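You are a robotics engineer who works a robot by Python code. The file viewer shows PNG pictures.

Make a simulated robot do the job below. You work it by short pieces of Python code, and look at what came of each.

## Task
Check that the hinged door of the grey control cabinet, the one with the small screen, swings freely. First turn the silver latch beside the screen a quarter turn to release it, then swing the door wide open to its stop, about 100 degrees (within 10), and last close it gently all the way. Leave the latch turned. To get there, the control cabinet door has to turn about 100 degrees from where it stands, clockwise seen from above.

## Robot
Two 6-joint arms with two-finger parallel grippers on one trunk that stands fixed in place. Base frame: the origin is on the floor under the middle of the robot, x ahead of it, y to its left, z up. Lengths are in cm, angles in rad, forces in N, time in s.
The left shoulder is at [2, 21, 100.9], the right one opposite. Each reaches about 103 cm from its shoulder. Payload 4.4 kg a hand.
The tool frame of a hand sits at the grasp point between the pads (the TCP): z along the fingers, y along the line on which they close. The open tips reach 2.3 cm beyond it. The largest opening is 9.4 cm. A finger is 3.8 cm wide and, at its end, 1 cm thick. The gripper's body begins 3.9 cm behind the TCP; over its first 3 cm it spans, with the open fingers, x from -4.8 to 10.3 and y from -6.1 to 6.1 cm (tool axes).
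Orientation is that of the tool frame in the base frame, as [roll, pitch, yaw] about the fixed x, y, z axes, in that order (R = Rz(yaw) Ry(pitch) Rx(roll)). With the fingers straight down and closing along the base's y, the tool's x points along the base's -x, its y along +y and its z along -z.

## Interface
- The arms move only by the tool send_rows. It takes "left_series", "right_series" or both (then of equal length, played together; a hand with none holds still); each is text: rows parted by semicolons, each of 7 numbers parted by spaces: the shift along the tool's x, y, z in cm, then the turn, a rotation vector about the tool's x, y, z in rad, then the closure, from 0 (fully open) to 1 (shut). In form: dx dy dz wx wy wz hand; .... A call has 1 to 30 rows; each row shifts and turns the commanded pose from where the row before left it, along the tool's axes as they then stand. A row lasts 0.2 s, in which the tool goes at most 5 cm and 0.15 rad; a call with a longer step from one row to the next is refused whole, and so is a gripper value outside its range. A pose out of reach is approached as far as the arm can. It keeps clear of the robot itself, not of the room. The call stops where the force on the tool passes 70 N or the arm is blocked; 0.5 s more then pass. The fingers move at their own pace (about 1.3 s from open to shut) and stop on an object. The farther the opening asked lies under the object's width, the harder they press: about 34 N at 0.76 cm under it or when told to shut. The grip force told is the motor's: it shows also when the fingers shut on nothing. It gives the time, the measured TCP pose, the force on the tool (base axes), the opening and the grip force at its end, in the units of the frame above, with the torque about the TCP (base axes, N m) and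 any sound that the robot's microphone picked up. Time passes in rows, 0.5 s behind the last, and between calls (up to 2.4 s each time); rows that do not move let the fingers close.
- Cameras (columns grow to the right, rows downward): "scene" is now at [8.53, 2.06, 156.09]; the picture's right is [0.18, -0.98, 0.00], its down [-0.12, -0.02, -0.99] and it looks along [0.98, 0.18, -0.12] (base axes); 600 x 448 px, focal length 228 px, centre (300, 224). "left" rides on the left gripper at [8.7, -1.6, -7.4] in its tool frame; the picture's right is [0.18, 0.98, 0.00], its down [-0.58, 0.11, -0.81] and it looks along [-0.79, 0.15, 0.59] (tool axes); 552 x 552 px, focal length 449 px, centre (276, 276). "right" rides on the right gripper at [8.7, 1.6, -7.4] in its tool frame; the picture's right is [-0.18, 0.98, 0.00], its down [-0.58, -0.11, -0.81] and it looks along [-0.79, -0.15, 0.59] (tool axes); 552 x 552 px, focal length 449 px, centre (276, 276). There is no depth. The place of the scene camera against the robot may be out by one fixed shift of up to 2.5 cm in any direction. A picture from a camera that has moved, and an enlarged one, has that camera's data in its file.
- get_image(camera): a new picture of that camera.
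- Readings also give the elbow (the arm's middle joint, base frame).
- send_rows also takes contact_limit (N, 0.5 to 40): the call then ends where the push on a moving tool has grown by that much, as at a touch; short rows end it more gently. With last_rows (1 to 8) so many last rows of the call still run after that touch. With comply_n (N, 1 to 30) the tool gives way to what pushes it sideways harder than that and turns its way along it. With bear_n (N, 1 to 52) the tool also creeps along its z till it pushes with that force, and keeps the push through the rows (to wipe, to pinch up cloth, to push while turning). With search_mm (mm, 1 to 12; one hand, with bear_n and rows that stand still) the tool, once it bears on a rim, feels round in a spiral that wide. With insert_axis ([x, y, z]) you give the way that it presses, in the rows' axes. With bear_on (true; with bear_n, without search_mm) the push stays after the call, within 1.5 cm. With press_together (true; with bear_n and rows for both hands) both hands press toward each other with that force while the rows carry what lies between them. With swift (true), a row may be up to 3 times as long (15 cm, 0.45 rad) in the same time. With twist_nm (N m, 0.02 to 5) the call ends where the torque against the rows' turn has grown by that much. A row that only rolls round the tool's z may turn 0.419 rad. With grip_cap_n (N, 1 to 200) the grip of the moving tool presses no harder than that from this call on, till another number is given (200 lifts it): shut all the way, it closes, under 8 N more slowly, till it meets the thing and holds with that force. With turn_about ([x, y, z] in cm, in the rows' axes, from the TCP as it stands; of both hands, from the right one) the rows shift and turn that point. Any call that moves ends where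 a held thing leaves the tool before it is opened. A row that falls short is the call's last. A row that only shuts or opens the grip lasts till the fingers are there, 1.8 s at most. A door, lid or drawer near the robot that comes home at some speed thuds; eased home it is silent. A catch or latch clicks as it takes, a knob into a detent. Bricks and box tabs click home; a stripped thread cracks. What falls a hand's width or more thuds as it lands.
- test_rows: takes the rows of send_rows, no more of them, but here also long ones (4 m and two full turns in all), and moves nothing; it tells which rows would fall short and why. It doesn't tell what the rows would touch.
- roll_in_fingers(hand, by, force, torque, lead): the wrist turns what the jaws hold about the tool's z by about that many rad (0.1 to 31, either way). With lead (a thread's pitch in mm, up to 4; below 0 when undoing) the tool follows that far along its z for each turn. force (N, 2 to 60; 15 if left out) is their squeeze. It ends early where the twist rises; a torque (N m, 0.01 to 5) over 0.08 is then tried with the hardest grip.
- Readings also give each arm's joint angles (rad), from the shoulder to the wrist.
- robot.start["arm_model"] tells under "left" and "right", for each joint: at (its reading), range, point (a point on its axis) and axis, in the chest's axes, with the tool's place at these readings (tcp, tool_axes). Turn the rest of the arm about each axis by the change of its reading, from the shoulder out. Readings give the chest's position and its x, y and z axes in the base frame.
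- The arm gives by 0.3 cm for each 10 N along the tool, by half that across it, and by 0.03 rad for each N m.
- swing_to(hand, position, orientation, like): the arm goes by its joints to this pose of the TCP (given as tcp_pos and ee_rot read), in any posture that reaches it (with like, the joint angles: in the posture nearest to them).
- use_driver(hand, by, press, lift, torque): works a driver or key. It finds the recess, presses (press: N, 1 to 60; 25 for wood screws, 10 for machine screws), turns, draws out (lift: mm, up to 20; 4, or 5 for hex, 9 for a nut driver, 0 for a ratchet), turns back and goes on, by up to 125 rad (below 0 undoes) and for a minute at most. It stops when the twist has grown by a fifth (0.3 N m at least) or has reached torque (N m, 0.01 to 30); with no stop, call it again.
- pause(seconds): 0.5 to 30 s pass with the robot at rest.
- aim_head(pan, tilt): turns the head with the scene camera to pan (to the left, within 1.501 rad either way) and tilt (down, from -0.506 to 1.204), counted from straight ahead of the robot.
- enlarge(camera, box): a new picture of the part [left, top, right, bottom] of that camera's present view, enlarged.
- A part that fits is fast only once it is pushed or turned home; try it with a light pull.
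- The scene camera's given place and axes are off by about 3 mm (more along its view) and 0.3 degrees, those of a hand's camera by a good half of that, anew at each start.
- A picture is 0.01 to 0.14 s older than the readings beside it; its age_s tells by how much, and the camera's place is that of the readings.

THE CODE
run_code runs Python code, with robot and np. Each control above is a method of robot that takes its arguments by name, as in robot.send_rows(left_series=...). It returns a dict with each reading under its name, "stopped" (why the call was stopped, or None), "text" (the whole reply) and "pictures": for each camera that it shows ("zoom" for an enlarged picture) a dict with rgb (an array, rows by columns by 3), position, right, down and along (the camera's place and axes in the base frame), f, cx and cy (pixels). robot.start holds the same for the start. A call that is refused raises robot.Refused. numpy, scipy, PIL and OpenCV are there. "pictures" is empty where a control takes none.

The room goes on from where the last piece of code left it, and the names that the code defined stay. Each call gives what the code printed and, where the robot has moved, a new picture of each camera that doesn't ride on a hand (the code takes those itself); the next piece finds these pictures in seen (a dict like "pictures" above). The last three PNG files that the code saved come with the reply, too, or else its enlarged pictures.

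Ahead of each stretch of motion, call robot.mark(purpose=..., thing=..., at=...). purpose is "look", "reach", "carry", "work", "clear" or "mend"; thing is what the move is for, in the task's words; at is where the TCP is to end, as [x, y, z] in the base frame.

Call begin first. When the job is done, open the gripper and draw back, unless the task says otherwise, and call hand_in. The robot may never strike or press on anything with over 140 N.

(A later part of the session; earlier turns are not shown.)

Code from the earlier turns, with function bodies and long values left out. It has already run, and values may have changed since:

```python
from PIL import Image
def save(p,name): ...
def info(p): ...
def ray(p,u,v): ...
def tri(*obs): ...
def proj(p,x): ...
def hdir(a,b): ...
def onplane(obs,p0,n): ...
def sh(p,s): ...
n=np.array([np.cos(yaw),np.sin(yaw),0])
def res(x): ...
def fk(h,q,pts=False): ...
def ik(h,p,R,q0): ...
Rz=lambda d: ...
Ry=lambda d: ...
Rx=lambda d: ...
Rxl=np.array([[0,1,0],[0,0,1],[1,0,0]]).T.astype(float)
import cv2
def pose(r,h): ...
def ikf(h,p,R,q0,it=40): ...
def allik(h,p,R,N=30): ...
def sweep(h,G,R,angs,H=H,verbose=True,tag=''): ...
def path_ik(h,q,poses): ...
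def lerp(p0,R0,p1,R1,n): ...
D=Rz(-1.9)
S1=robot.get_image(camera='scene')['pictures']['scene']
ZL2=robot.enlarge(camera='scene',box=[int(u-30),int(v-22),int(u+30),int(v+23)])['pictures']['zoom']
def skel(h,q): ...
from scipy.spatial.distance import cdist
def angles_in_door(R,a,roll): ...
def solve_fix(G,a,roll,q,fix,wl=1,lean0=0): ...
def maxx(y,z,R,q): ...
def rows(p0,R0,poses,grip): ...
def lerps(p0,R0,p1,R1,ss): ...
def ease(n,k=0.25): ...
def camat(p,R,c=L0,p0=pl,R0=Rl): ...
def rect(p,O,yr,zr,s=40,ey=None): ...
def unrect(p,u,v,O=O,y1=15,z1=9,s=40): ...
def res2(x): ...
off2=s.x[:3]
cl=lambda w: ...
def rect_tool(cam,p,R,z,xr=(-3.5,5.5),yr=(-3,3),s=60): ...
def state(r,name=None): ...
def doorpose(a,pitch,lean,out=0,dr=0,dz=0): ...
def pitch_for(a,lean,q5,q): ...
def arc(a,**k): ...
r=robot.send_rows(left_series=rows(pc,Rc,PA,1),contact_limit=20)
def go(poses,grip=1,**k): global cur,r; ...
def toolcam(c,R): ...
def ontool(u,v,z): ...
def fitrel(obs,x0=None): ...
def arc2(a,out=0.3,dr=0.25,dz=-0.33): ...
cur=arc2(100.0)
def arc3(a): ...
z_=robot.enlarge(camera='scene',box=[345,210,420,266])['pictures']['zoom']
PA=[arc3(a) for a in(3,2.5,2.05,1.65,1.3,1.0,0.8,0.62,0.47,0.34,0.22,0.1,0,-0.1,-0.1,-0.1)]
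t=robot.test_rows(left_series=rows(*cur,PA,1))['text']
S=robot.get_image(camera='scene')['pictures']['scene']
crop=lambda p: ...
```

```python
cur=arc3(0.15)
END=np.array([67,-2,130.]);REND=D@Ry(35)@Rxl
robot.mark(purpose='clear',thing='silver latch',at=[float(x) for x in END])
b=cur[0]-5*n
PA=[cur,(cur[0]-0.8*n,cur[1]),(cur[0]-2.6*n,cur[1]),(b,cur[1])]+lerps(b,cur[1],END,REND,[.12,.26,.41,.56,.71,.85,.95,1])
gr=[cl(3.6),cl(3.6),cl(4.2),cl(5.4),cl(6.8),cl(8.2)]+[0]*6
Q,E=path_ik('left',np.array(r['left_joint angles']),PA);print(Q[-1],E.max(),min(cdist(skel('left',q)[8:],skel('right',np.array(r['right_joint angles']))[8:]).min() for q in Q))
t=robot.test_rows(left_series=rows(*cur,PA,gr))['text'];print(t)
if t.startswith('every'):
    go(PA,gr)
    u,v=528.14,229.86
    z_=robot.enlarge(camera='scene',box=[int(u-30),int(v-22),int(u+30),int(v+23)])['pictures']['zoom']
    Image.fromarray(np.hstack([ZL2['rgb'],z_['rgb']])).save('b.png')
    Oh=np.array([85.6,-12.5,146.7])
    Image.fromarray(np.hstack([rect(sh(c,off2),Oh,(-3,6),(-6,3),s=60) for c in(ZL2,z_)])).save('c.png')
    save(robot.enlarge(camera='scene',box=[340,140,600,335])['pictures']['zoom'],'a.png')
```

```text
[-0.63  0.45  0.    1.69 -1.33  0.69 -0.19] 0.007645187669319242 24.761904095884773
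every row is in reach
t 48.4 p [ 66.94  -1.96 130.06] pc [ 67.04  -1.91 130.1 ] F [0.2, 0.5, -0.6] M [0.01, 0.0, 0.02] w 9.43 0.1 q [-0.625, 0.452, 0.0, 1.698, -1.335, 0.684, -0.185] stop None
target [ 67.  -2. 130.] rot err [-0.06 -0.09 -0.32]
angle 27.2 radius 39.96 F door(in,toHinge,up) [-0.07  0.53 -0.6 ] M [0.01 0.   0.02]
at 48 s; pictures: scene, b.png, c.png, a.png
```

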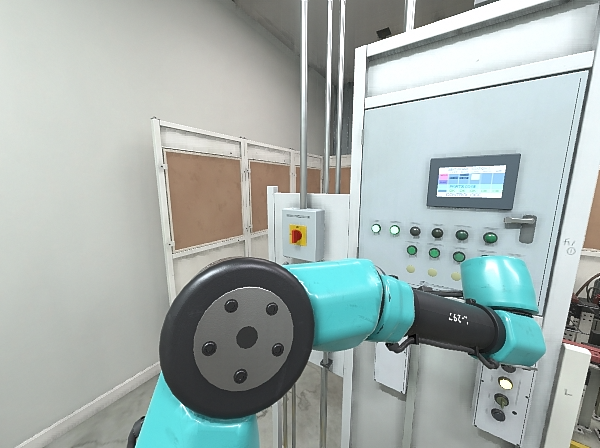

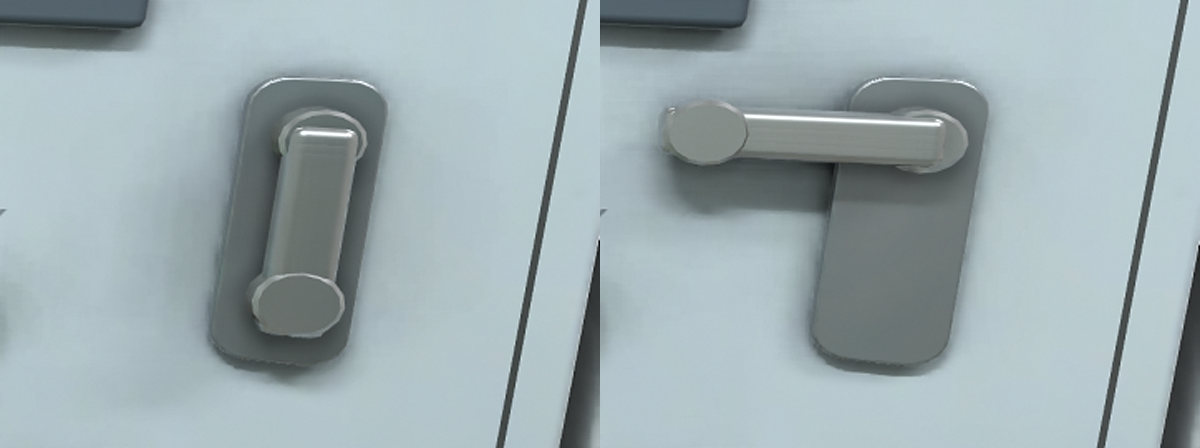

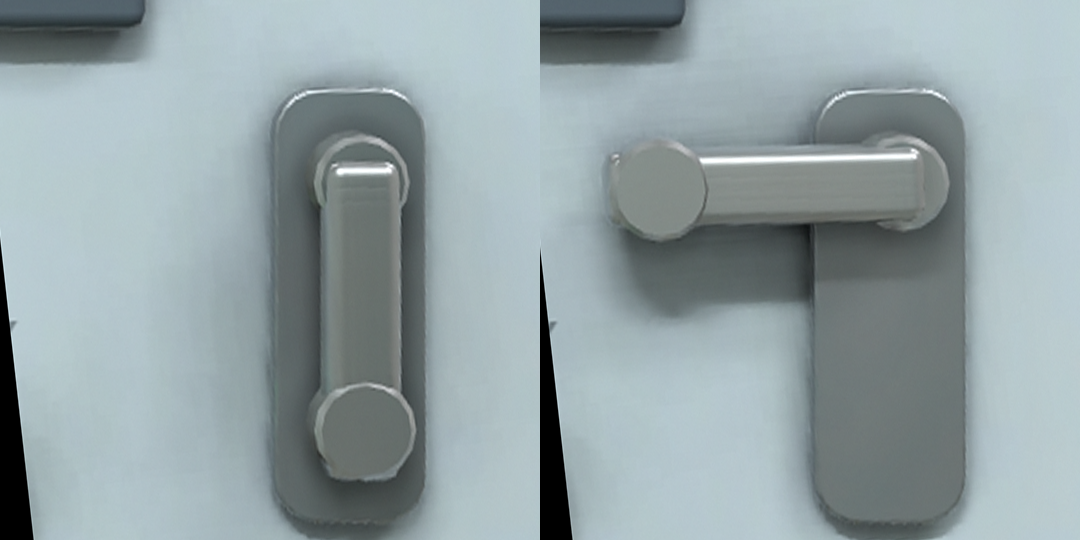

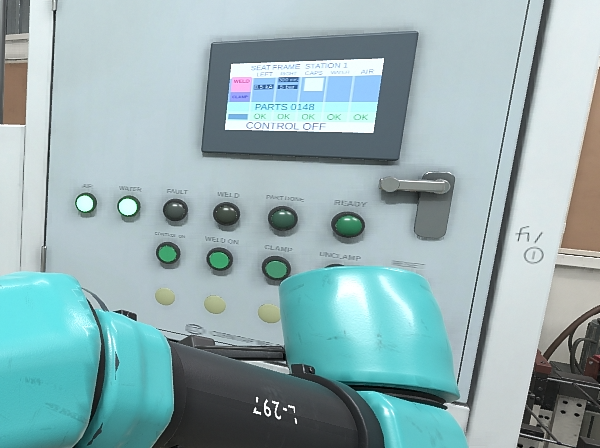

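Request:
hand_in()

```text
Handed in.
```

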